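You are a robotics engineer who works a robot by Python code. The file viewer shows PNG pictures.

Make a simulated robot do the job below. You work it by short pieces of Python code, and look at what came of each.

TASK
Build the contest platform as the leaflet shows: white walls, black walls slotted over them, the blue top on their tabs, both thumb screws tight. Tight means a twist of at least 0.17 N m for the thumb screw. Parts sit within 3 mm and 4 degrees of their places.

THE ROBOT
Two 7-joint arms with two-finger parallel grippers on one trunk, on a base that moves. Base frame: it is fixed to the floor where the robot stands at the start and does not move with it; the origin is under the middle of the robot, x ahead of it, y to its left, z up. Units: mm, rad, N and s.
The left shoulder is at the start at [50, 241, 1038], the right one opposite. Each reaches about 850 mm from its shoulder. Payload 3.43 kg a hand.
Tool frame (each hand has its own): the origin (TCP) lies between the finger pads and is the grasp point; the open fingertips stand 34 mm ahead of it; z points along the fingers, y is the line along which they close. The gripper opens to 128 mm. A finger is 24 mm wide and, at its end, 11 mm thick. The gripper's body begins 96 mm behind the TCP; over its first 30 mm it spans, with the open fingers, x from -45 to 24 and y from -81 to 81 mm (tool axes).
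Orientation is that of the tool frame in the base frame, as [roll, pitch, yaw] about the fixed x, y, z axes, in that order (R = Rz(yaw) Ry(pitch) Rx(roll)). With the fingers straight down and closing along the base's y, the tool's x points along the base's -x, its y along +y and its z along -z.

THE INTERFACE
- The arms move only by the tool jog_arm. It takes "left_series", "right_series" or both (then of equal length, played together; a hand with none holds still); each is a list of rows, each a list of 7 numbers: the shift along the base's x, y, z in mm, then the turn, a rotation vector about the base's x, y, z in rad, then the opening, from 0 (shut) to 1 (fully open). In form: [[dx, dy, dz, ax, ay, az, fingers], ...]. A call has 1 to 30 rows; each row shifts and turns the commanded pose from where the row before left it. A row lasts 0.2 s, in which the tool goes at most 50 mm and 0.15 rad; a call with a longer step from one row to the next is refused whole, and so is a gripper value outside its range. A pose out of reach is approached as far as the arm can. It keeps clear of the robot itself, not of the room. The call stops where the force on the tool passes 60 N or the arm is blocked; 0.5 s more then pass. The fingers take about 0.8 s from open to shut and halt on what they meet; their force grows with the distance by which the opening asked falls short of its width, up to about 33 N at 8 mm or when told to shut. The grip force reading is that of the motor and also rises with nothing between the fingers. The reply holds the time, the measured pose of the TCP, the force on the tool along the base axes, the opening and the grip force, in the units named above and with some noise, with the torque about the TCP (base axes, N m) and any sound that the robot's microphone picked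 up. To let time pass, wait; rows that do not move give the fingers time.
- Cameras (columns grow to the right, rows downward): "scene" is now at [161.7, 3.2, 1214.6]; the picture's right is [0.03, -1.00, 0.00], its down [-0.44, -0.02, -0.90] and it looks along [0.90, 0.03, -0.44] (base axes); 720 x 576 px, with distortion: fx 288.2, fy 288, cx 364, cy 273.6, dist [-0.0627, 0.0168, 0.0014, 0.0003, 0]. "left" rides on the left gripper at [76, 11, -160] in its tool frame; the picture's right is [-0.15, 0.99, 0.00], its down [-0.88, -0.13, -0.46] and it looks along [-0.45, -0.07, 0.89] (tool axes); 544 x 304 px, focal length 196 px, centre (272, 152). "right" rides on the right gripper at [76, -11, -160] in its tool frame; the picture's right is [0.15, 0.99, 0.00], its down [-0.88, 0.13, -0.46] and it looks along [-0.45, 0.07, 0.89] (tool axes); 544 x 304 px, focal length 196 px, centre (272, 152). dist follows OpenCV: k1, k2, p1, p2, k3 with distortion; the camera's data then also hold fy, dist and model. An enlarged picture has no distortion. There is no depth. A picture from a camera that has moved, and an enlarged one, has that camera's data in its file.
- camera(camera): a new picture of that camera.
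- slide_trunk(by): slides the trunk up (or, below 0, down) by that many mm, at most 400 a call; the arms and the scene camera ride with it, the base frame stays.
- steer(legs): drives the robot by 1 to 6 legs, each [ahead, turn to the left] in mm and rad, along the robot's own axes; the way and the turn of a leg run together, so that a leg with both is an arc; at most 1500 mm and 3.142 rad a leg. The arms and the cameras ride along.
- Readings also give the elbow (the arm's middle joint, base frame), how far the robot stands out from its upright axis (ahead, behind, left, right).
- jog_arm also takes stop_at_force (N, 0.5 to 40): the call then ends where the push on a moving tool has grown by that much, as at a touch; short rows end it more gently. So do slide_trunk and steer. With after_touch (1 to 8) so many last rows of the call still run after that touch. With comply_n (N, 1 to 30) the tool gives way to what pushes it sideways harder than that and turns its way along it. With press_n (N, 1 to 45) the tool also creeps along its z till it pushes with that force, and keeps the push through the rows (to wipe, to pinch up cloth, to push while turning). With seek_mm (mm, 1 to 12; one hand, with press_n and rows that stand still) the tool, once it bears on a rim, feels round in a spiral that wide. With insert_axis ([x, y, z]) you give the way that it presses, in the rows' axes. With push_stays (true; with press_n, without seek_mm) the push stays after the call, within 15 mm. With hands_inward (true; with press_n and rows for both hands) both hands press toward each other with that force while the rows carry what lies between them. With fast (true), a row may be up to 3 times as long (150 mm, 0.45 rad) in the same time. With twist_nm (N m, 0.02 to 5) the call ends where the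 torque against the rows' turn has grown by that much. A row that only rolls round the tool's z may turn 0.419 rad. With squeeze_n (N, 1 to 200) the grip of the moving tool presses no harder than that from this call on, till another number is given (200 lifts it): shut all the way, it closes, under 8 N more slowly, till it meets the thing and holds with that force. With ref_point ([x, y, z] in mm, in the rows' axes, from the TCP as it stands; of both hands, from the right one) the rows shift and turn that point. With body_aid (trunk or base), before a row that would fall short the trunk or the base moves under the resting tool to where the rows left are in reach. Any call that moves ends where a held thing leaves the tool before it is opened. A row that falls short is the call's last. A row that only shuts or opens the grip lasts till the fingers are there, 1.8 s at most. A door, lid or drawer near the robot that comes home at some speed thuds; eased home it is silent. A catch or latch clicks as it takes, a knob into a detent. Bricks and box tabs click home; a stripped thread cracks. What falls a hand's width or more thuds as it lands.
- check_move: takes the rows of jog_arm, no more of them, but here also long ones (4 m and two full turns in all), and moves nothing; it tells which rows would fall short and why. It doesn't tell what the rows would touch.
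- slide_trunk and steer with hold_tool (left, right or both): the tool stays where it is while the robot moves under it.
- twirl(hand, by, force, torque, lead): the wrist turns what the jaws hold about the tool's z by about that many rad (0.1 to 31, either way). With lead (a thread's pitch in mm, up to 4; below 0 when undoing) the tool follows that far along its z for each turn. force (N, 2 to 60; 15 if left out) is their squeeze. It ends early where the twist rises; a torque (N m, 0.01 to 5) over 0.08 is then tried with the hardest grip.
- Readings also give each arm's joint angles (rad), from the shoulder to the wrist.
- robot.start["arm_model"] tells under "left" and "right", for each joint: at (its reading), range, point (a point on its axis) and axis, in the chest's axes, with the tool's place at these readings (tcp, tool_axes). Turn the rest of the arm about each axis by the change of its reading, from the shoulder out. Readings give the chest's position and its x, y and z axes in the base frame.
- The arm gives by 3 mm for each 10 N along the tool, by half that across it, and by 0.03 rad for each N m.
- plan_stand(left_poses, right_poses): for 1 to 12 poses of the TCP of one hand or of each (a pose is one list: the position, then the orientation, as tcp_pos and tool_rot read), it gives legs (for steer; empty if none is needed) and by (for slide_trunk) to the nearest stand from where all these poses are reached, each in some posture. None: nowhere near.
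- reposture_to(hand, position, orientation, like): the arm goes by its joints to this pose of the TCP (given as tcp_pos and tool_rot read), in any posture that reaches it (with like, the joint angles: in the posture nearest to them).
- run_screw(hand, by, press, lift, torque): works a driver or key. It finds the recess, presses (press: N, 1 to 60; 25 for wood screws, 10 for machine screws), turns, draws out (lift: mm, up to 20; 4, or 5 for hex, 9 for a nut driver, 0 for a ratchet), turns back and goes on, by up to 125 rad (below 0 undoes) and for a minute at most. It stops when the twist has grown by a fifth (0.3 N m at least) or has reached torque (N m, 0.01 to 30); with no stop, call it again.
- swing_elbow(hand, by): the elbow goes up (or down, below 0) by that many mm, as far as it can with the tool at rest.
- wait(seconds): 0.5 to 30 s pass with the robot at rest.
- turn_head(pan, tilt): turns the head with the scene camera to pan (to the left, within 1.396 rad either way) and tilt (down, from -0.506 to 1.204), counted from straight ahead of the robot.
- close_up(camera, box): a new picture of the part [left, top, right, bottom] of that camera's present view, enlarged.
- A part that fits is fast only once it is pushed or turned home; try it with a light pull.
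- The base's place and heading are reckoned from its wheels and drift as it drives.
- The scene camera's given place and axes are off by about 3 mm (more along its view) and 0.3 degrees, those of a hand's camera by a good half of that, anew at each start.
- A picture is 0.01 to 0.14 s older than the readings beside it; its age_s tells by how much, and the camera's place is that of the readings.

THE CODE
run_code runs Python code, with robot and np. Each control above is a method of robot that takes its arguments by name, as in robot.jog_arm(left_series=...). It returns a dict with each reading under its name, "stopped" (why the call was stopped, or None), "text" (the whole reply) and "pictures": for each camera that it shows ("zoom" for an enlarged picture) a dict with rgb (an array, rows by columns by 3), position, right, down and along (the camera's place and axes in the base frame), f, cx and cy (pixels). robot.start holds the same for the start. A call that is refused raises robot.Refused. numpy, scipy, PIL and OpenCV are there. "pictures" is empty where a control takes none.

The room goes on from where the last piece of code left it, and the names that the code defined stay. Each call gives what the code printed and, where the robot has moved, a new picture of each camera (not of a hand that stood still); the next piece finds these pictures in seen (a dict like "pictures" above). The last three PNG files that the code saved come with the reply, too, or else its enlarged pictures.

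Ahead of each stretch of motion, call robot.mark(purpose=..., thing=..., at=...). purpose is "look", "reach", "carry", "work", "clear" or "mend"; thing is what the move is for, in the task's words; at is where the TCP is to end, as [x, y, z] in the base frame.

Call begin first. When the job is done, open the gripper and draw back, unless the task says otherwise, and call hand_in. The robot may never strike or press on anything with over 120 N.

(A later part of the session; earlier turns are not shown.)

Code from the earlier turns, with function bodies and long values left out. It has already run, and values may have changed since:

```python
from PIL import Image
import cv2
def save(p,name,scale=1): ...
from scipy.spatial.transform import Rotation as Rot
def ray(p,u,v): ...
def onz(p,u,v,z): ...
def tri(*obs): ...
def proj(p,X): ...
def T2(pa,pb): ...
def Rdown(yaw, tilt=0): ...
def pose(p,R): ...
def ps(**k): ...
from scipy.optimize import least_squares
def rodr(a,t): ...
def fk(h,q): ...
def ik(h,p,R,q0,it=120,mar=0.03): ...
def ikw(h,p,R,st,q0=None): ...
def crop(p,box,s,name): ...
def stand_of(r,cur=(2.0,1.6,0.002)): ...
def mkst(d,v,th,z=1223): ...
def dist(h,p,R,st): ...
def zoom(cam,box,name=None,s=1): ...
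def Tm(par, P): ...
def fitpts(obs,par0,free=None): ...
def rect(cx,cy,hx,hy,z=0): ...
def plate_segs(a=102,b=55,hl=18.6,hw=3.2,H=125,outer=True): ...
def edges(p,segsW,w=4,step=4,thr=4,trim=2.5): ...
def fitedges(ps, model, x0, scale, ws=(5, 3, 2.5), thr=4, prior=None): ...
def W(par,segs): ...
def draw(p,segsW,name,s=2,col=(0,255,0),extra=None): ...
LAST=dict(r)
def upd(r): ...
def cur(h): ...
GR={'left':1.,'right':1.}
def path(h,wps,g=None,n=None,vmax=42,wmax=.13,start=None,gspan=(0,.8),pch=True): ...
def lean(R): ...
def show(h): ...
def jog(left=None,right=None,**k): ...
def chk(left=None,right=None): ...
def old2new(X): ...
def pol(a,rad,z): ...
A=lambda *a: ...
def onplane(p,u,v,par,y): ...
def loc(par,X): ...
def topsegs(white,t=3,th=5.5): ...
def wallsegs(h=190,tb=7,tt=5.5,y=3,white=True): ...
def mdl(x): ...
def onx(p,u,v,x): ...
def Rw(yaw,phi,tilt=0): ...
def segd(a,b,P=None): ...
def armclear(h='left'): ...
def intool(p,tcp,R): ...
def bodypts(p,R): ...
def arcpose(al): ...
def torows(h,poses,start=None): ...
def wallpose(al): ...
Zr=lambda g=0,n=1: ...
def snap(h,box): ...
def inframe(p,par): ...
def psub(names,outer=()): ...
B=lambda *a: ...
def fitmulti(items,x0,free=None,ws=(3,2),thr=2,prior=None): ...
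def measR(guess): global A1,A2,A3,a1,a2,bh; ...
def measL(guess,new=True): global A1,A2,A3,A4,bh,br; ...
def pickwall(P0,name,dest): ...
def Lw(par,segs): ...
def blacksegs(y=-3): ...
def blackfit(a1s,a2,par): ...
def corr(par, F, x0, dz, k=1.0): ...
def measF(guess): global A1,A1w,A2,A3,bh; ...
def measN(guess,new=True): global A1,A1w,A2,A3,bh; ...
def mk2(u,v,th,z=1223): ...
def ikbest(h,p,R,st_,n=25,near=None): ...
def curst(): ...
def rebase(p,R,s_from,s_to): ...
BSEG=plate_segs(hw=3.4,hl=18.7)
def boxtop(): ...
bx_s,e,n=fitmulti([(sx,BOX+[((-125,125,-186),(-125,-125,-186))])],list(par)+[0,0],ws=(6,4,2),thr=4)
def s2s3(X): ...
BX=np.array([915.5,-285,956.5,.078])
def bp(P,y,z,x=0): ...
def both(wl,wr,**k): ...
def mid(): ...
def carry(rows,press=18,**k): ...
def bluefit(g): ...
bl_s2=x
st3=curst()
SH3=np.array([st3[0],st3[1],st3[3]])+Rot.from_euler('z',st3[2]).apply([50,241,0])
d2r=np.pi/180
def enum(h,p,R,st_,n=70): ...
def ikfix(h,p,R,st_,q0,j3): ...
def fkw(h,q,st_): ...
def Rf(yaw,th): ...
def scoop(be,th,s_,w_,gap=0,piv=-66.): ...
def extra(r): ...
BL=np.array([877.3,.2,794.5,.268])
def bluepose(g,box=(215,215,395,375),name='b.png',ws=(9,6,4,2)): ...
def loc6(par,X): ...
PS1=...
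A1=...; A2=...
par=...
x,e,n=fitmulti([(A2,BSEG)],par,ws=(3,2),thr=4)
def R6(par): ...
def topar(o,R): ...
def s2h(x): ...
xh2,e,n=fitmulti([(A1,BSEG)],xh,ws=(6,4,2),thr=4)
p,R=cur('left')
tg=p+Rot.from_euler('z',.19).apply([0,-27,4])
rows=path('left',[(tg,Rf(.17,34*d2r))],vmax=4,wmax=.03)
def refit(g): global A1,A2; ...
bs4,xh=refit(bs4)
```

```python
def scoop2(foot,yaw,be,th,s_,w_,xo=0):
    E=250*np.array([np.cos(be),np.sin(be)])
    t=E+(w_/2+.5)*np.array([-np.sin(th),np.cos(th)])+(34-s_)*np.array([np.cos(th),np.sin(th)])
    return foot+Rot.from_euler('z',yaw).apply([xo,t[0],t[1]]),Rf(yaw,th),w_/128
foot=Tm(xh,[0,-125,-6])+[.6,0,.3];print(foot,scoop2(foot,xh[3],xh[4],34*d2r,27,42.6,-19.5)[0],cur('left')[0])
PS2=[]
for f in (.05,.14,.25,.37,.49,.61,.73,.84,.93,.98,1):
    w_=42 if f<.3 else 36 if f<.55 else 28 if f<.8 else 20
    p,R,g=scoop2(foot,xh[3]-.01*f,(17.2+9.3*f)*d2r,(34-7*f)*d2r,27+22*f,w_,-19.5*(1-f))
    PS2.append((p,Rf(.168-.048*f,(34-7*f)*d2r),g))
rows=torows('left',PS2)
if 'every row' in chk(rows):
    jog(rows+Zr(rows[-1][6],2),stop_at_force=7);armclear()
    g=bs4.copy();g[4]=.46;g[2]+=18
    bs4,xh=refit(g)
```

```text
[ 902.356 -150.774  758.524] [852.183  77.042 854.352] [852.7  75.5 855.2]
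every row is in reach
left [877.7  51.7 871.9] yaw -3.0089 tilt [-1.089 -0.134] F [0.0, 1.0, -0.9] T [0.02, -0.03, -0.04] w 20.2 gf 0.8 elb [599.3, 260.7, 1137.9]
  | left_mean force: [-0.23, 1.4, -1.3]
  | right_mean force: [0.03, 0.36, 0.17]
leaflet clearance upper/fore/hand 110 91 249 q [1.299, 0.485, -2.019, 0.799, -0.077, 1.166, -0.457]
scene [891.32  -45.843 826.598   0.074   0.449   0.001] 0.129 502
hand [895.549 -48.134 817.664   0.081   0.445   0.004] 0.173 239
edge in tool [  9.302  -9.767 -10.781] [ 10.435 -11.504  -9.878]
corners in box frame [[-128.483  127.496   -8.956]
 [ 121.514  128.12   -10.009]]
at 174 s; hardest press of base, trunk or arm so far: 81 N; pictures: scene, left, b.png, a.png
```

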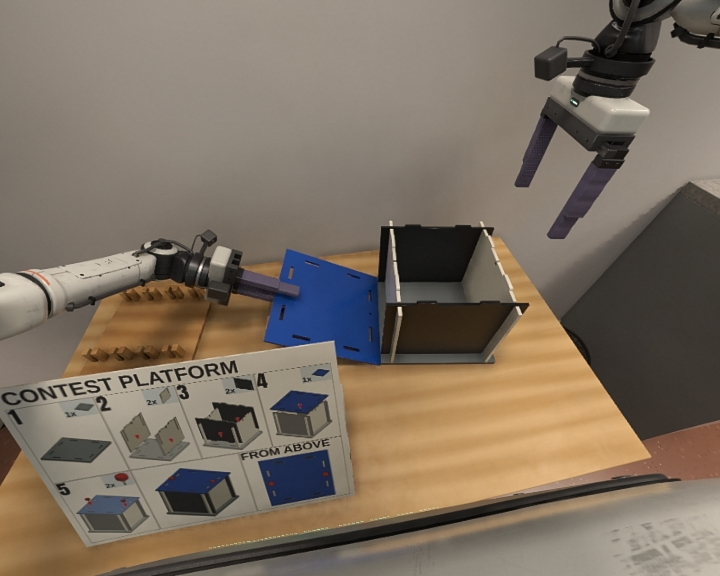

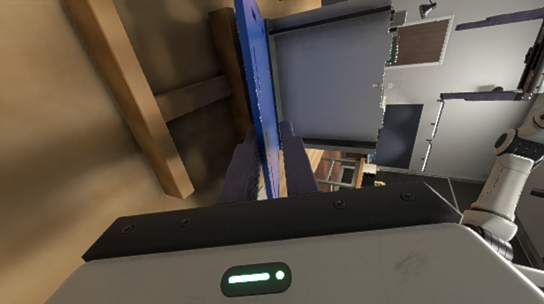

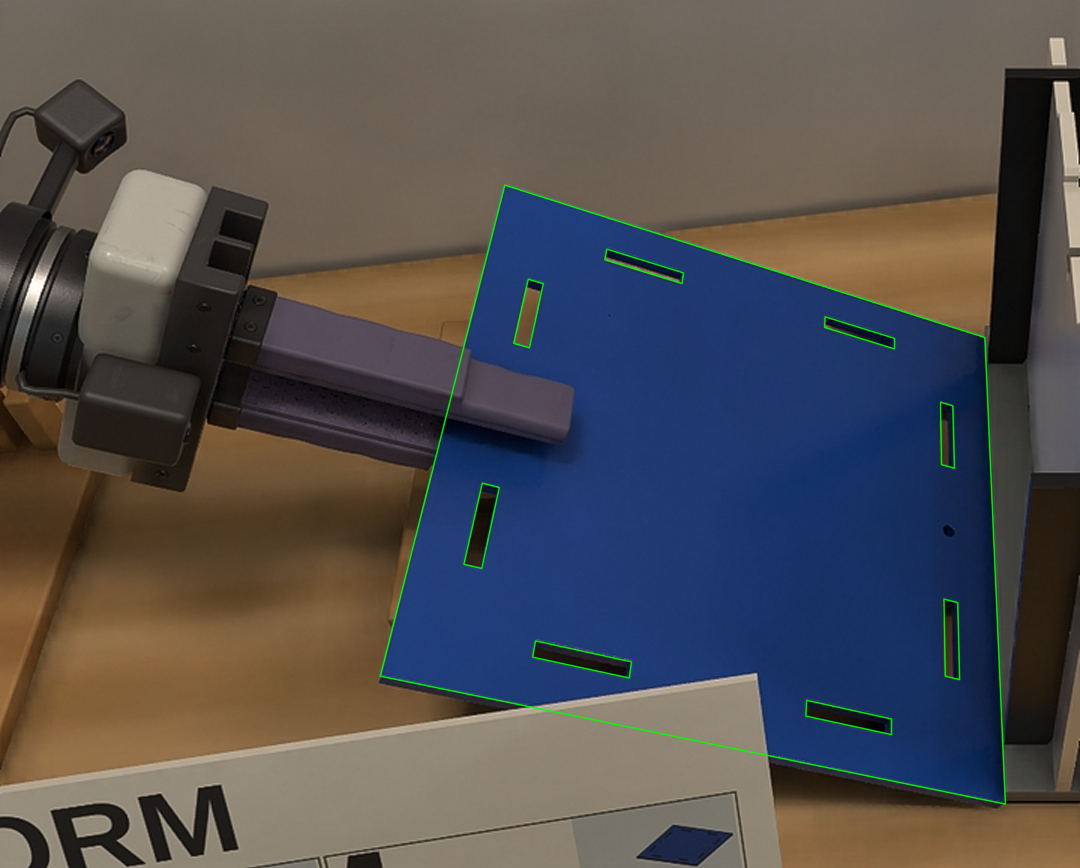

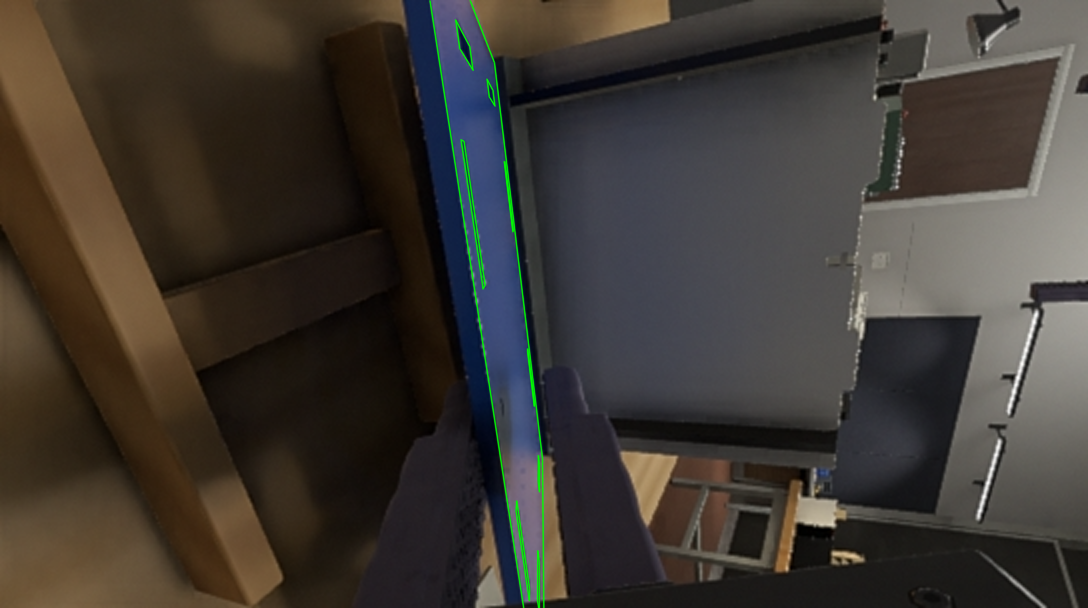

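```python
foot=Tm(xh,[0,-125,-6]);foot[2]=758.7;print(foot)
be=27*d2r;yw=xh[3]
gp=foot+(Rot.from_euler('z',yw)*Rot.from_euler('x',be)).apply([-.5,250-16,3]);Rg=Rf(yw,be);print(gp)
q,e,el=ikfix('left',gp,Rg,st3,np.array(LAST['left_joint angles']),-1.97);wr=gp-Rg.apply([0,0,236]);print(q,e,segd(SH3,el),segd(el,wr),np.linalg.norm(wr-SH3))
if segd(SH3,el)<105:
    r=upd(robot.swing_elbow(hand='left',by=22));show('left');extra(r);armclear()
rows=path('left',[(gp,Rg)],vmax=4,wmax=.02)
if 'every row' in chk(rows):
    jog(rows,stop_at_force=7);armclear()
    bs4,xh=refit(bs4)
```

```text
[ 904.305 -158.006  758.7  ]
[887.104  48.412 867.607]
[ 1.252  0.391 -1.969  0.612 -0.118  1.281 -0.465] 0.0006819956432861096 96 84 594.1288294499407
left [877.8  51.9 871.8] yaw -3.0106 tilt [-1.096 -0.136] F [-0.1, 0.7, -1.0] T [-0.02, -0.04, -0.01] w 20.2 gf 1.3 elb [614.1, 249.3, 1162.2]
leaflet clearance upper/fore/hand 135 111 249 q [1.395, 0.422, -2.332, 0.794, 0.246, 1.18, -0.588]
every row is in reach
left [885.9  48.7 867.8] yaw -3.0742 tilt [-1.093 -0.087] F [-0.2, 1.9, -2.3] T [-0.05, 0.01, -0.01] w 20.2 gf 0.5 elb [617.5, 230.8, 1142.6]
leaflet clearance upper/fore/hand 115 100 263 q [1.326, 0.372, -2.22, 0.644, 0.126, 1.264, -0.545]
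scene [890.839 -45.621 826.987   0.073   0.443   0.004] 0.124 476
hand [896.489 -47.934 817.793   0.072   0.439   0.007] 0.174 228
edge in tool [  0.546  -8.579 -16.531] [  3.941 -10.518 -15.408]
corners in box frame [[-129.203  127.462   -7.464]
 [ 120.789  127.916   -9.318]]
at 176 s; hardest press of base, trunk or arm so far: 81 N; pictures: scene, left, b.png, a.png
```

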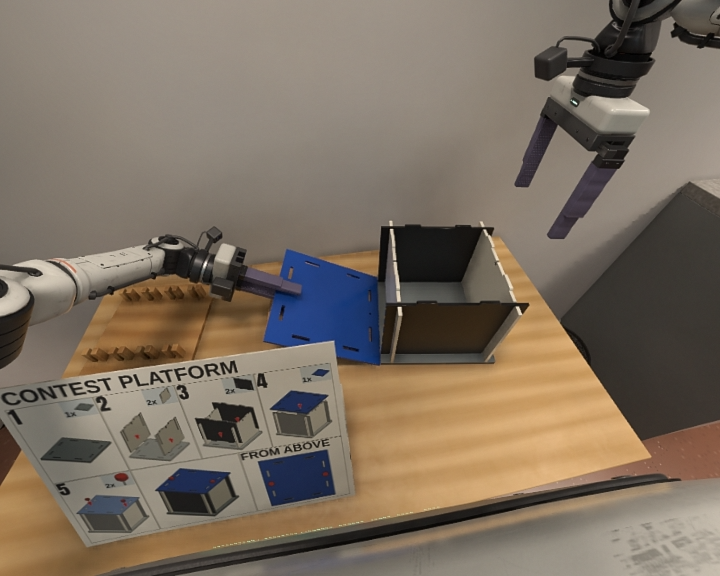

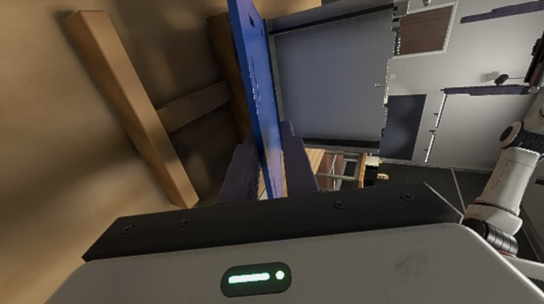

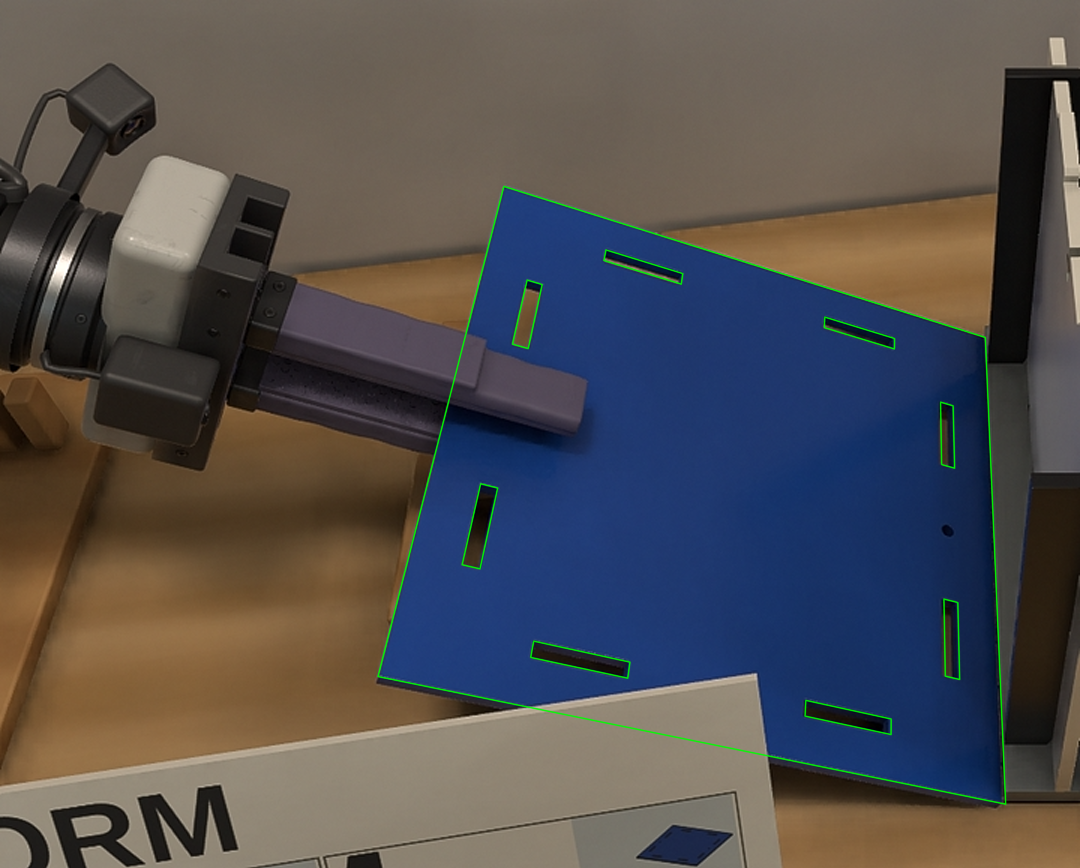

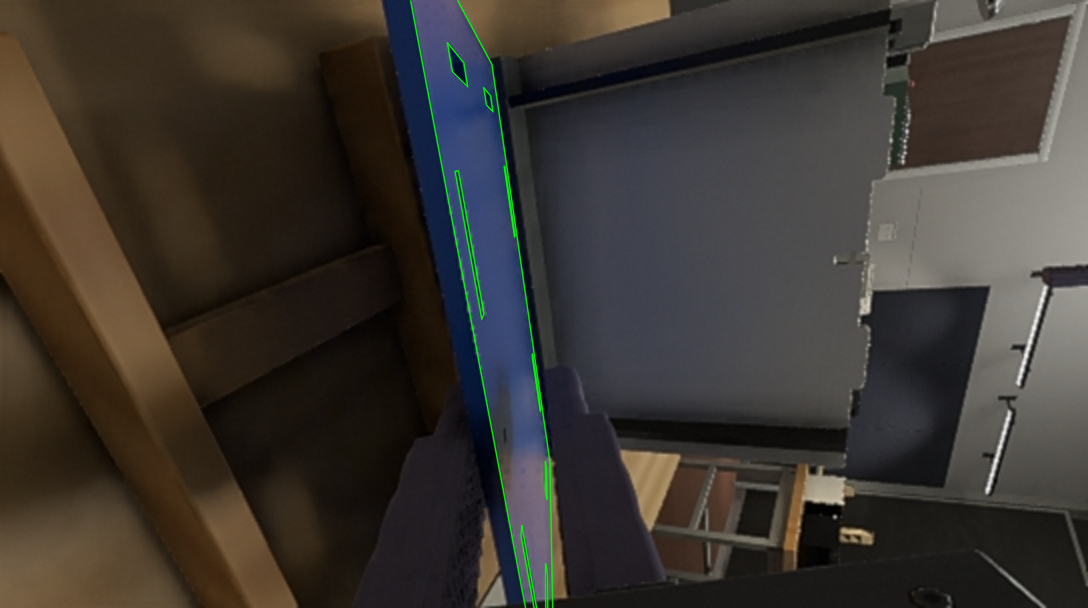

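```python
jog(Zr(0,2))
H0=snap('left',[130,0,430,200])
robot.mark(purpose='carry',thing='blue top',at=[float(v) for v in bp(BX,109,973)])
jog([[0,2,2,0,0,0,0],[-.3,3,4,0,0,0,0],[-.3,3,5,0,0,0,0],[-.3,3,5,0,0,0,0],[0,1,3,0,0,0,0]]+Zr(0,4));armclear()
H1=snap('left',[130,0,430,200])
Image.fromarray(np.hstack([H0['rgb'][:,170:350],H1['rgb'][:,170:350]])).resize((360*3,304*3),Image.LANCZOS).save('c.png')
g=bs4.copy();g[2]+=20;g[1]+=12;g[4]=.49
bs4,xh=refit(g)
```

```text
left [885.8  48.8 867.8] yaw -3.0675 tilt [-1.098 -0.091] F [0.3, 0.3, 1.2] T [-0.19, -0.01, 0.01] w 6.0 gf 33.0 elb [619.0, 234.7, 1142.1]
  | left_mean force: [0.08, 0.83, -0.73]
  | right_mean force: [0.13, 0.09, -0.09]
left [885.6  61.8 887.4] yaw -3.0606 tilt [-1.093 -0.089] F [0.7, 0.2, -3.3] T [0.41, 0.03, -0.01] w 6.0 gf 33.1 elb [616.6, 243.9, 1153.7]
  | left_mean force: [-0.06, 0.06, -4.17]
  | right_mean force: [0.01, -0.09, -0.1]
leaflet clearance upper/fore/hand 126 112 260 q [1.37, 0.41, -2.22, 0.686, 0.11, 1.278, -0.522]
scene [891.691 -34.137 846.095   0.07    0.478   0.003] 0.087 527
hand [894.591 -36.416 837.748   0.076   0.475   0.005] 0.155 146
edge in tool [  1.893  -3.899 -15.125] [  1.704  -5.086 -14.589]
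corners in box frame [[-127.788  141.484    7.554]
 [ 122.207  141.038    6.106]]
at 179 s; hardest press of base, trunk or arm so far: 81 N; pictures: scene, left, c.png, b.png, a.png
```

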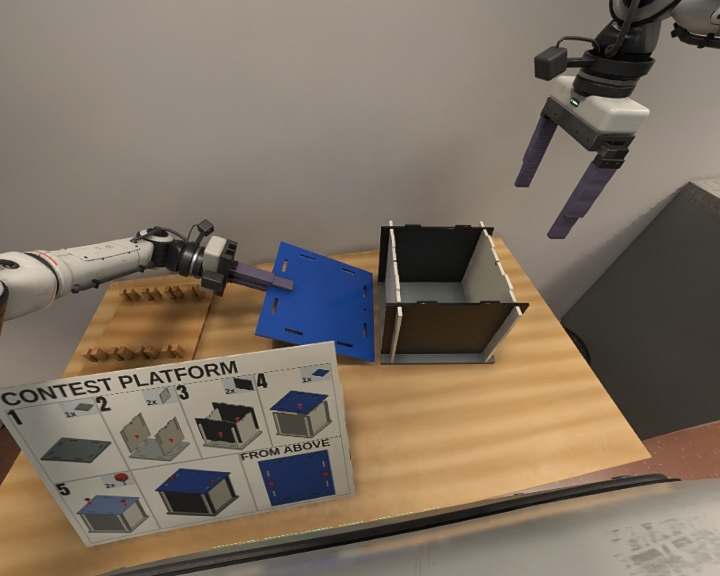

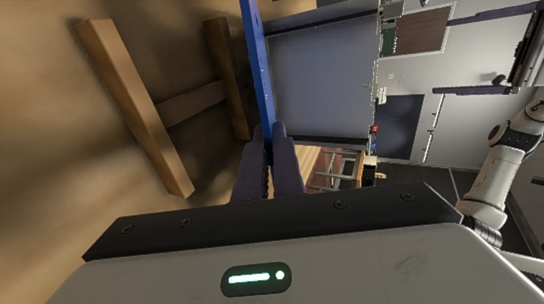

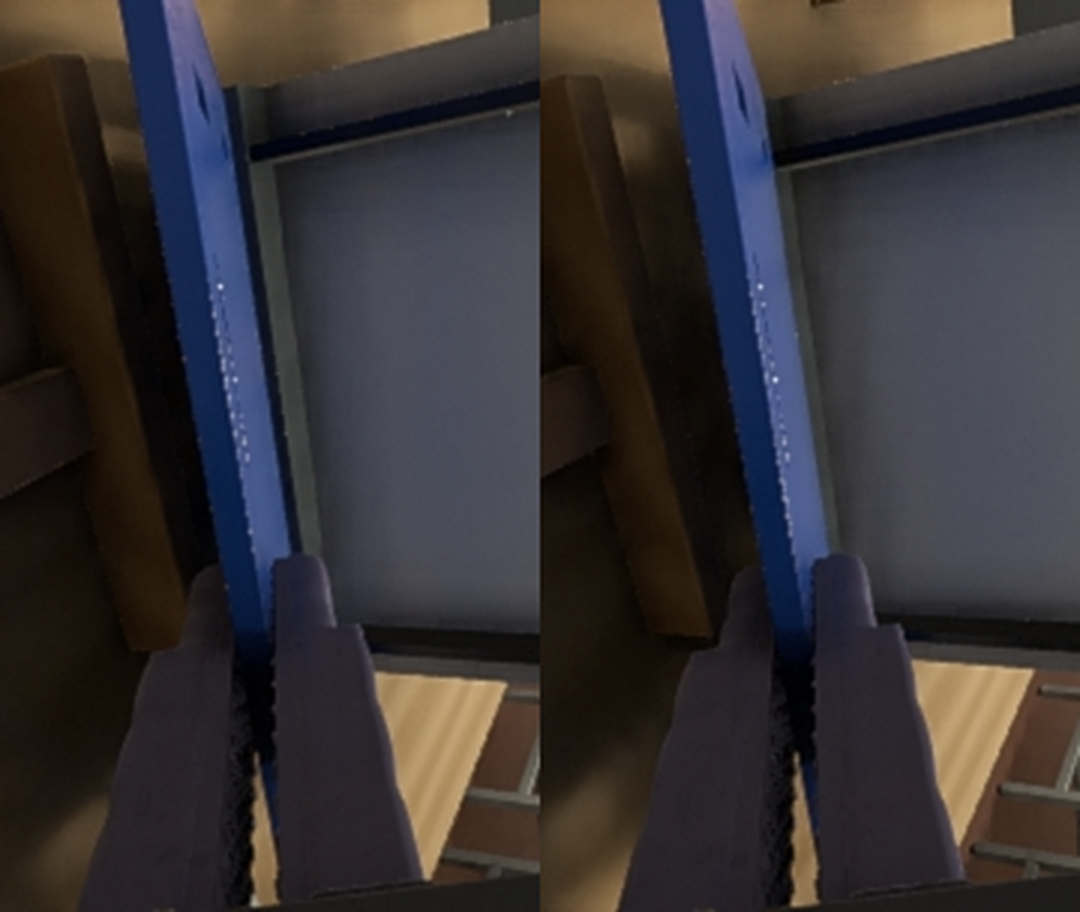

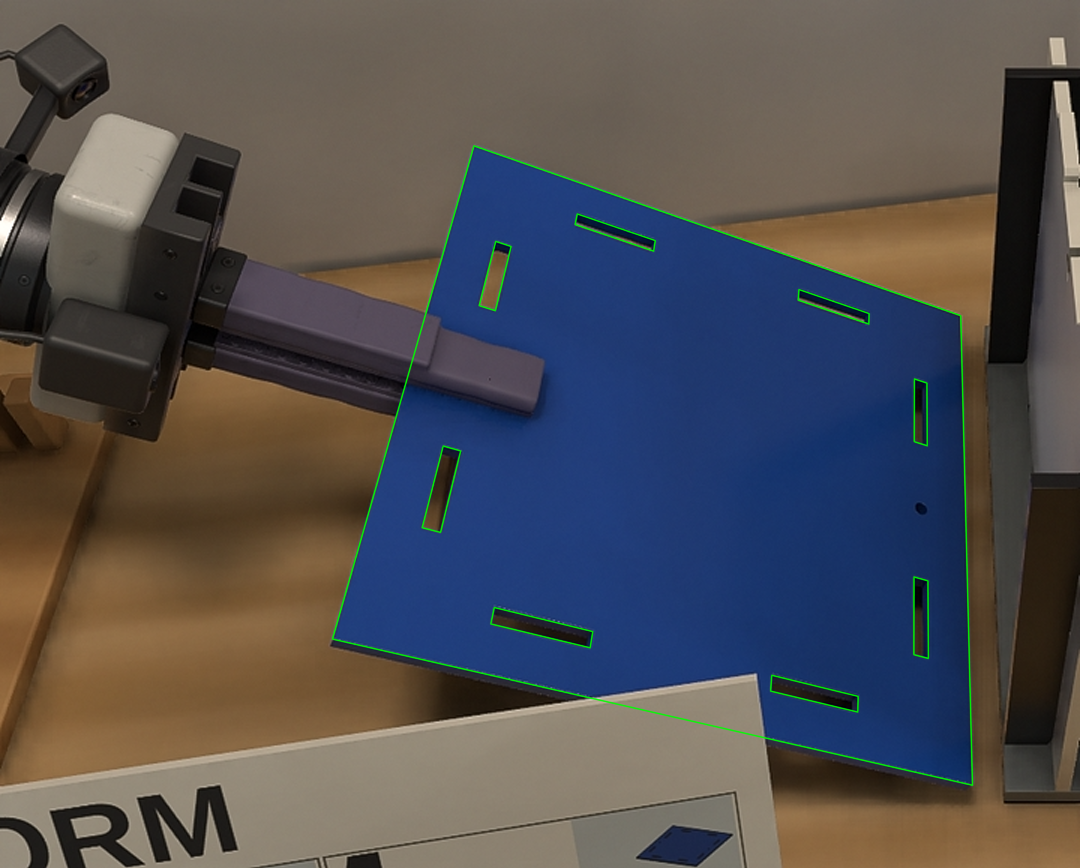

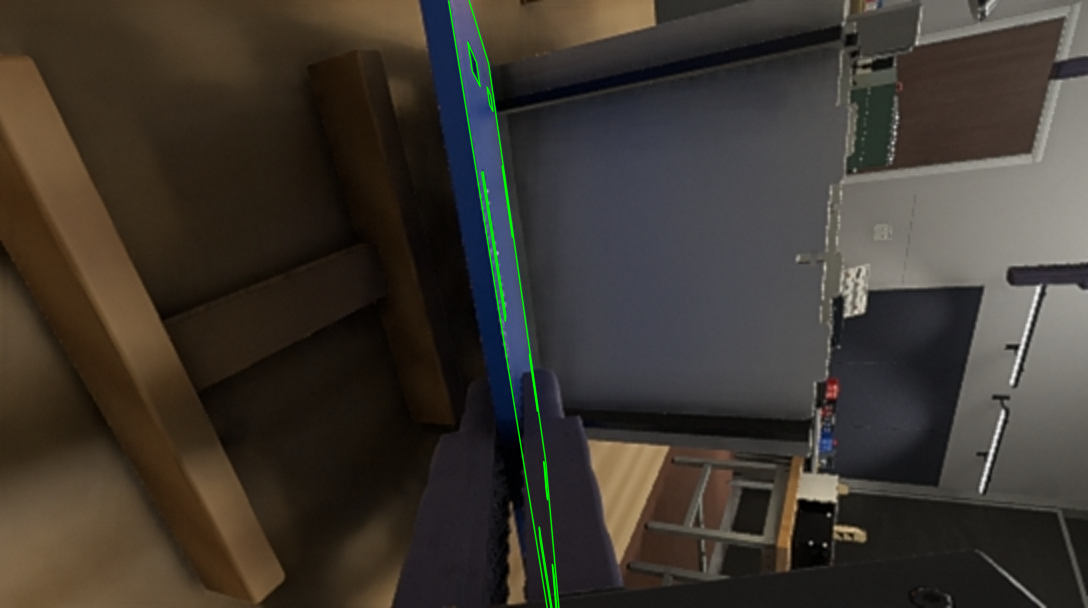

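```python
TH=.07
rows=path('left',[([881,88,960],Rf(.078,.29)),([878,100,1022],Rf(.078,TH))],vmax=18,wmax=.05)
if 'every row' in chk(rows):
    jog(rows);armclear()
    H2=snap('left',[130,0,430,200])
    Image.fromarray(np.hstack([H0['rgb'][:,170:350],H2['rgb'][:,170:350]])).resize((360*2,304*2),Image.LANCZOS).save('c.png')
    for j3 in(-1.7,-1.9,-2.1,-2.3):
        for p in(bp(BX,110,972),bp(BX,150,958)):
            R=Rf(.078,TH);q,e,el=ikfix('left',p,R,st3,np.array(LAST['left_joint angles']),j3);print(q,segd(SH3,el),segd(el,p-R.apply([0,0,236])))
```

```text
every row is in reach
left [ 879.3   99.6 1021.8] yaw -3.1035 tilt [-1.495 -0.09 ] F [-0.9, 0.4, -4.6] T [0.45, 0.0, 0.03] w 6.0 gf 33.1 elb [591.9, 279.1, 1168.9]
leaflet clearance upper/fore/hand 141 125 232 q [1.386, 0.552, -2.007, 0.677, 0.243, 1.592, -0.457]
[ 1.191  0.164 -1.701  0.81   0.009  1.029 -0.418] 79 74
[ 1.17   0.218 -1.701  0.776  0.004  1.115 -0.442] 74 67
[ 1.268  0.145 -1.901  0.808  0.244  1.041 -0.512] 99 91
[ 1.244  0.201 -1.901  0.775  0.224  1.124 -0.527] 91 84
[ 1.342  0.112 -2.101  0.808  0.477  1.07  -0.6  ] 117 106
[ 1.313  0.17  -2.101  0.775  0.445  1.149 -0.607] 109 98
[ 1.407  0.064 -2.301  0.808  0.706  1.117 -0.679] 135 119
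[ 1.375  0.125 -2.301  0.775  0.663  1.191 -0.68 ] 125 110
at 182 s; hardest press of base, trunk or arm so far: 81 N; pictures: scene, left, c.png
```

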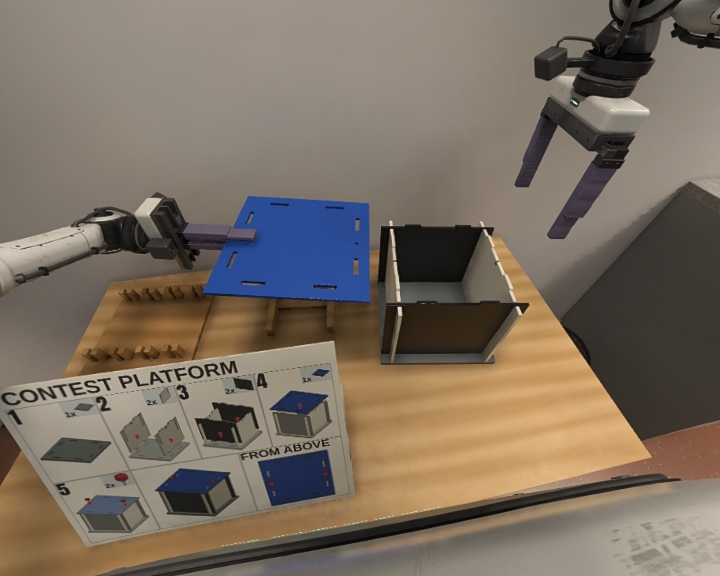

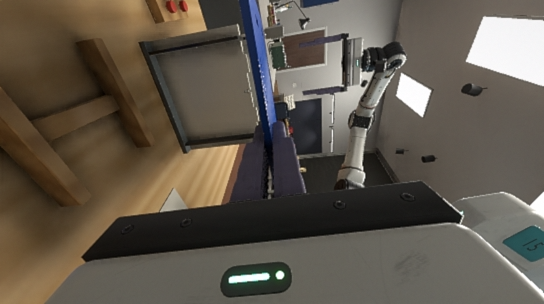

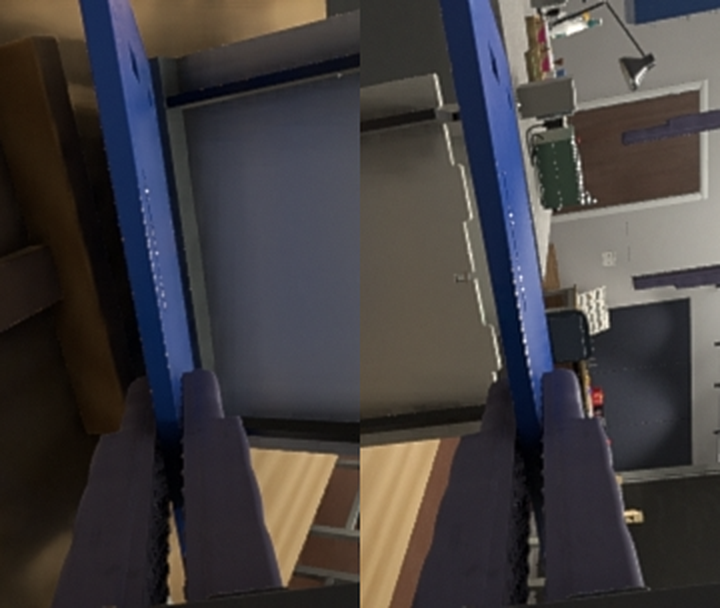

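```python
rows=path('left',[(bp(BX,109.5,1018,-1.7),Rf(.078,TH))],vmax=20)
if 'every row' in chk(rows):
    r=jog(rows);armclear()
    if not r['stopped']:
        r=upd(robot.swing_elbow(hand='left',by=50));show('left');extra(r);armclear()
        rows=path('left',[(bp(BX,109.5,988,-1.7),Rf(.078,TH))],vmax=10)
        jog(rows);armclear()
        T2_=zoom('scene',[360,205,560,365],'a.png',2)
        TRp=snap('right',[170,0,380,120]);save(TRp,'b.png',2.5)
        TLp=snap('left',[130,0,430,200]);save(TLp,'c.png',2)
```

```text
every row is in reach
left [ 902.7 -176.2 1017.8] yaw -3.0746 tilt [-1.495 -0.112] F [0.7, 0.2, -4.2] T [0.44, 0.02, -0.01] w 6.0 gf 33.0 elb [647.0, 191.7, 1166.3]
leaflet clearance upper/fore/hand 141 131 207 q [1.403, 0.216, -1.97, 1.0, 0.349, 0.956, -0.511]
left [ 903.  -175.9 1017.5] yaw -3.0746 tilt [-1.495 -0.112] F [-0.2, 0.3, -4.6] T [0.43, 0.06, 0.02] w 6.0 gf 32.8 elb [660.4, 161.0, 1207.4]
leaflet clearance upper/fore/hand 181 156 208 q [1.56, 0.106, -2.356, 0.995, 0.81, 1.066, -0.707]
left [ 905.7 -175.1  988.7] yaw -3.0334 tilt [-1.498 -0.138] F [0.2, -0.1, -4.2] T [0.48, 0.05, 0.02] w 6.0 gf 33.1 elb [657.5, 159.1, 1171.2]
leaflet clearance upper/fore/hand 146 130 213 q [1.44, 0.103, -2.258, 0.881, 0.674, 1.08, -0.668]
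at 188 s; hardest press of base, trunk or arm so far: 81 N; pictures: scene, left, a.png, b.png, c.png
```

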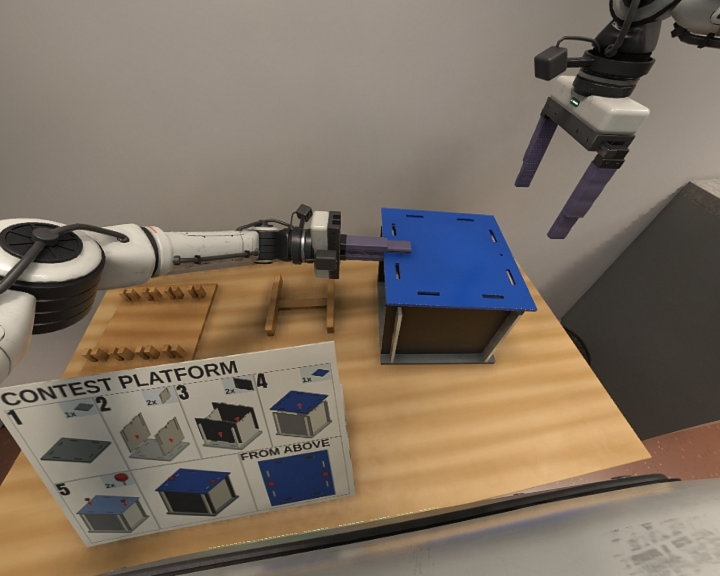

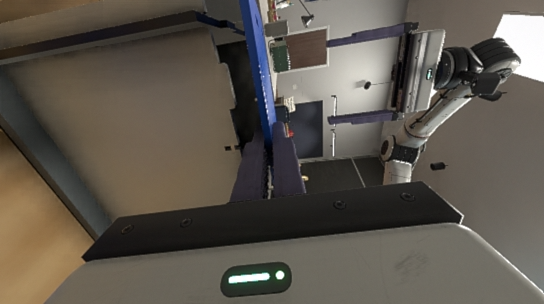

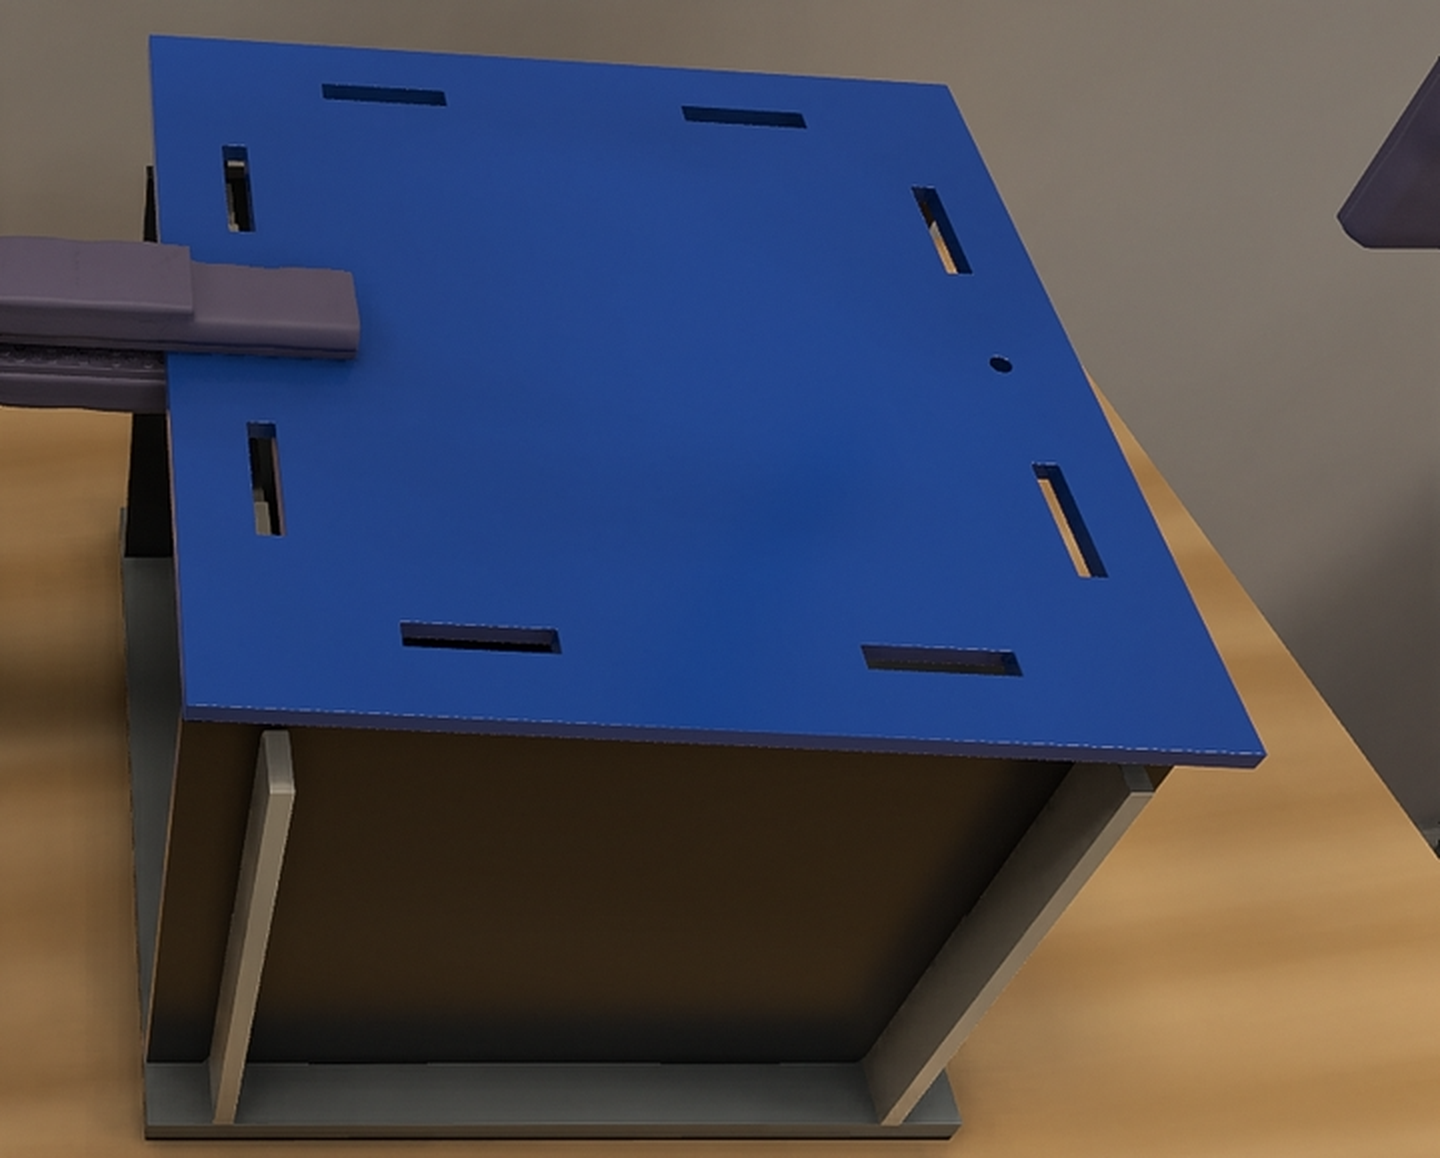

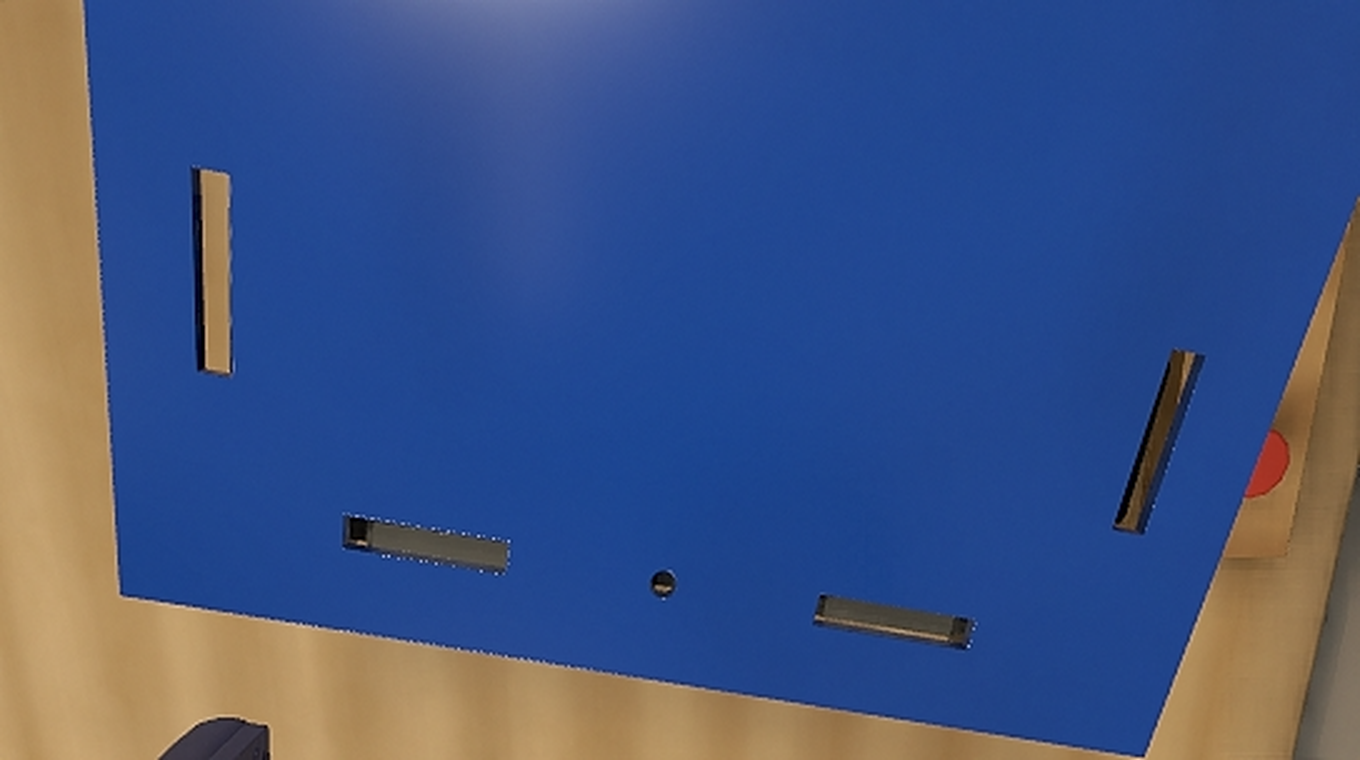

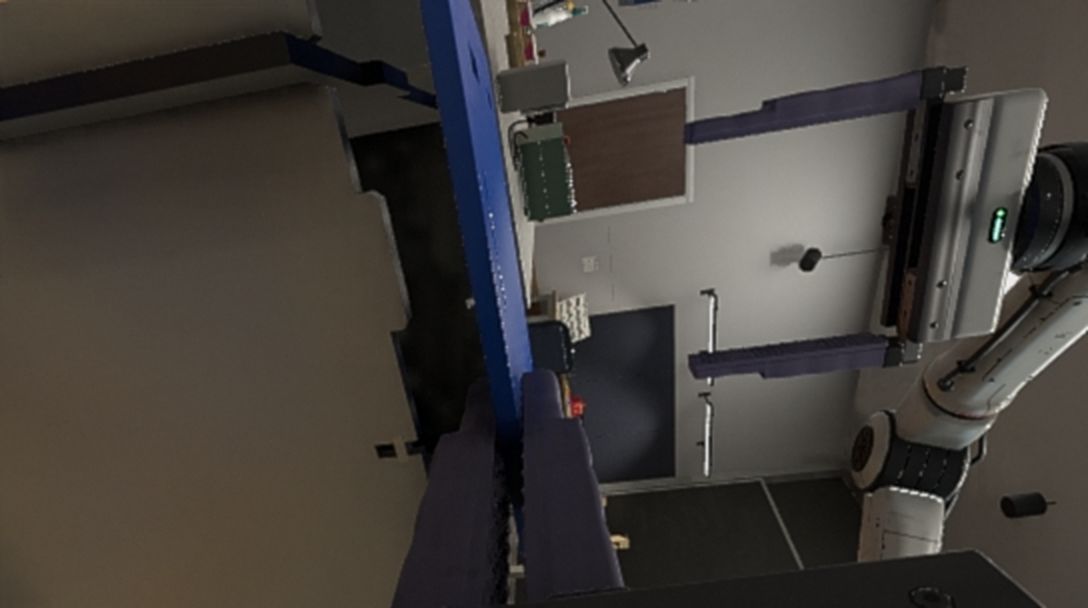

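```python
print(GR)
T3_=zoom('scene',[360,205,560,365],'a.png',1.5)
TR3=snap('right',[170,0,380,120]); save(TR3,'b.png',2)
TL3=snap('left',[0,0,544,304]); save(TL3,'c.png',2)
print(cur('left')[0],cur('left')[1].as_matrix().round(3),cur('right')[0])
print(T3_['rgb'].shape,TR3['rgb'].shape)
```

```text
(h, wps, g=None, n=None, vmax=42, wmax=0.13, start=None, gspan=(0, 0.8), pch=True)
{'left': 0.0, 'right': 1.0}
[ 905.7 -175.1  988.7] [[ 0.997  0.007  0.078]
 [ 0.078 -0.066 -0.995]
 [-0.002  0.998 -0.066]] [ 927.3 -410.3 1115.8]
(579, 720, 3) (304, 544, 3)
at 188 s; hardest press of base, trunk or arm so far: 81 N; pictures: a.png, b.png, c.png
```

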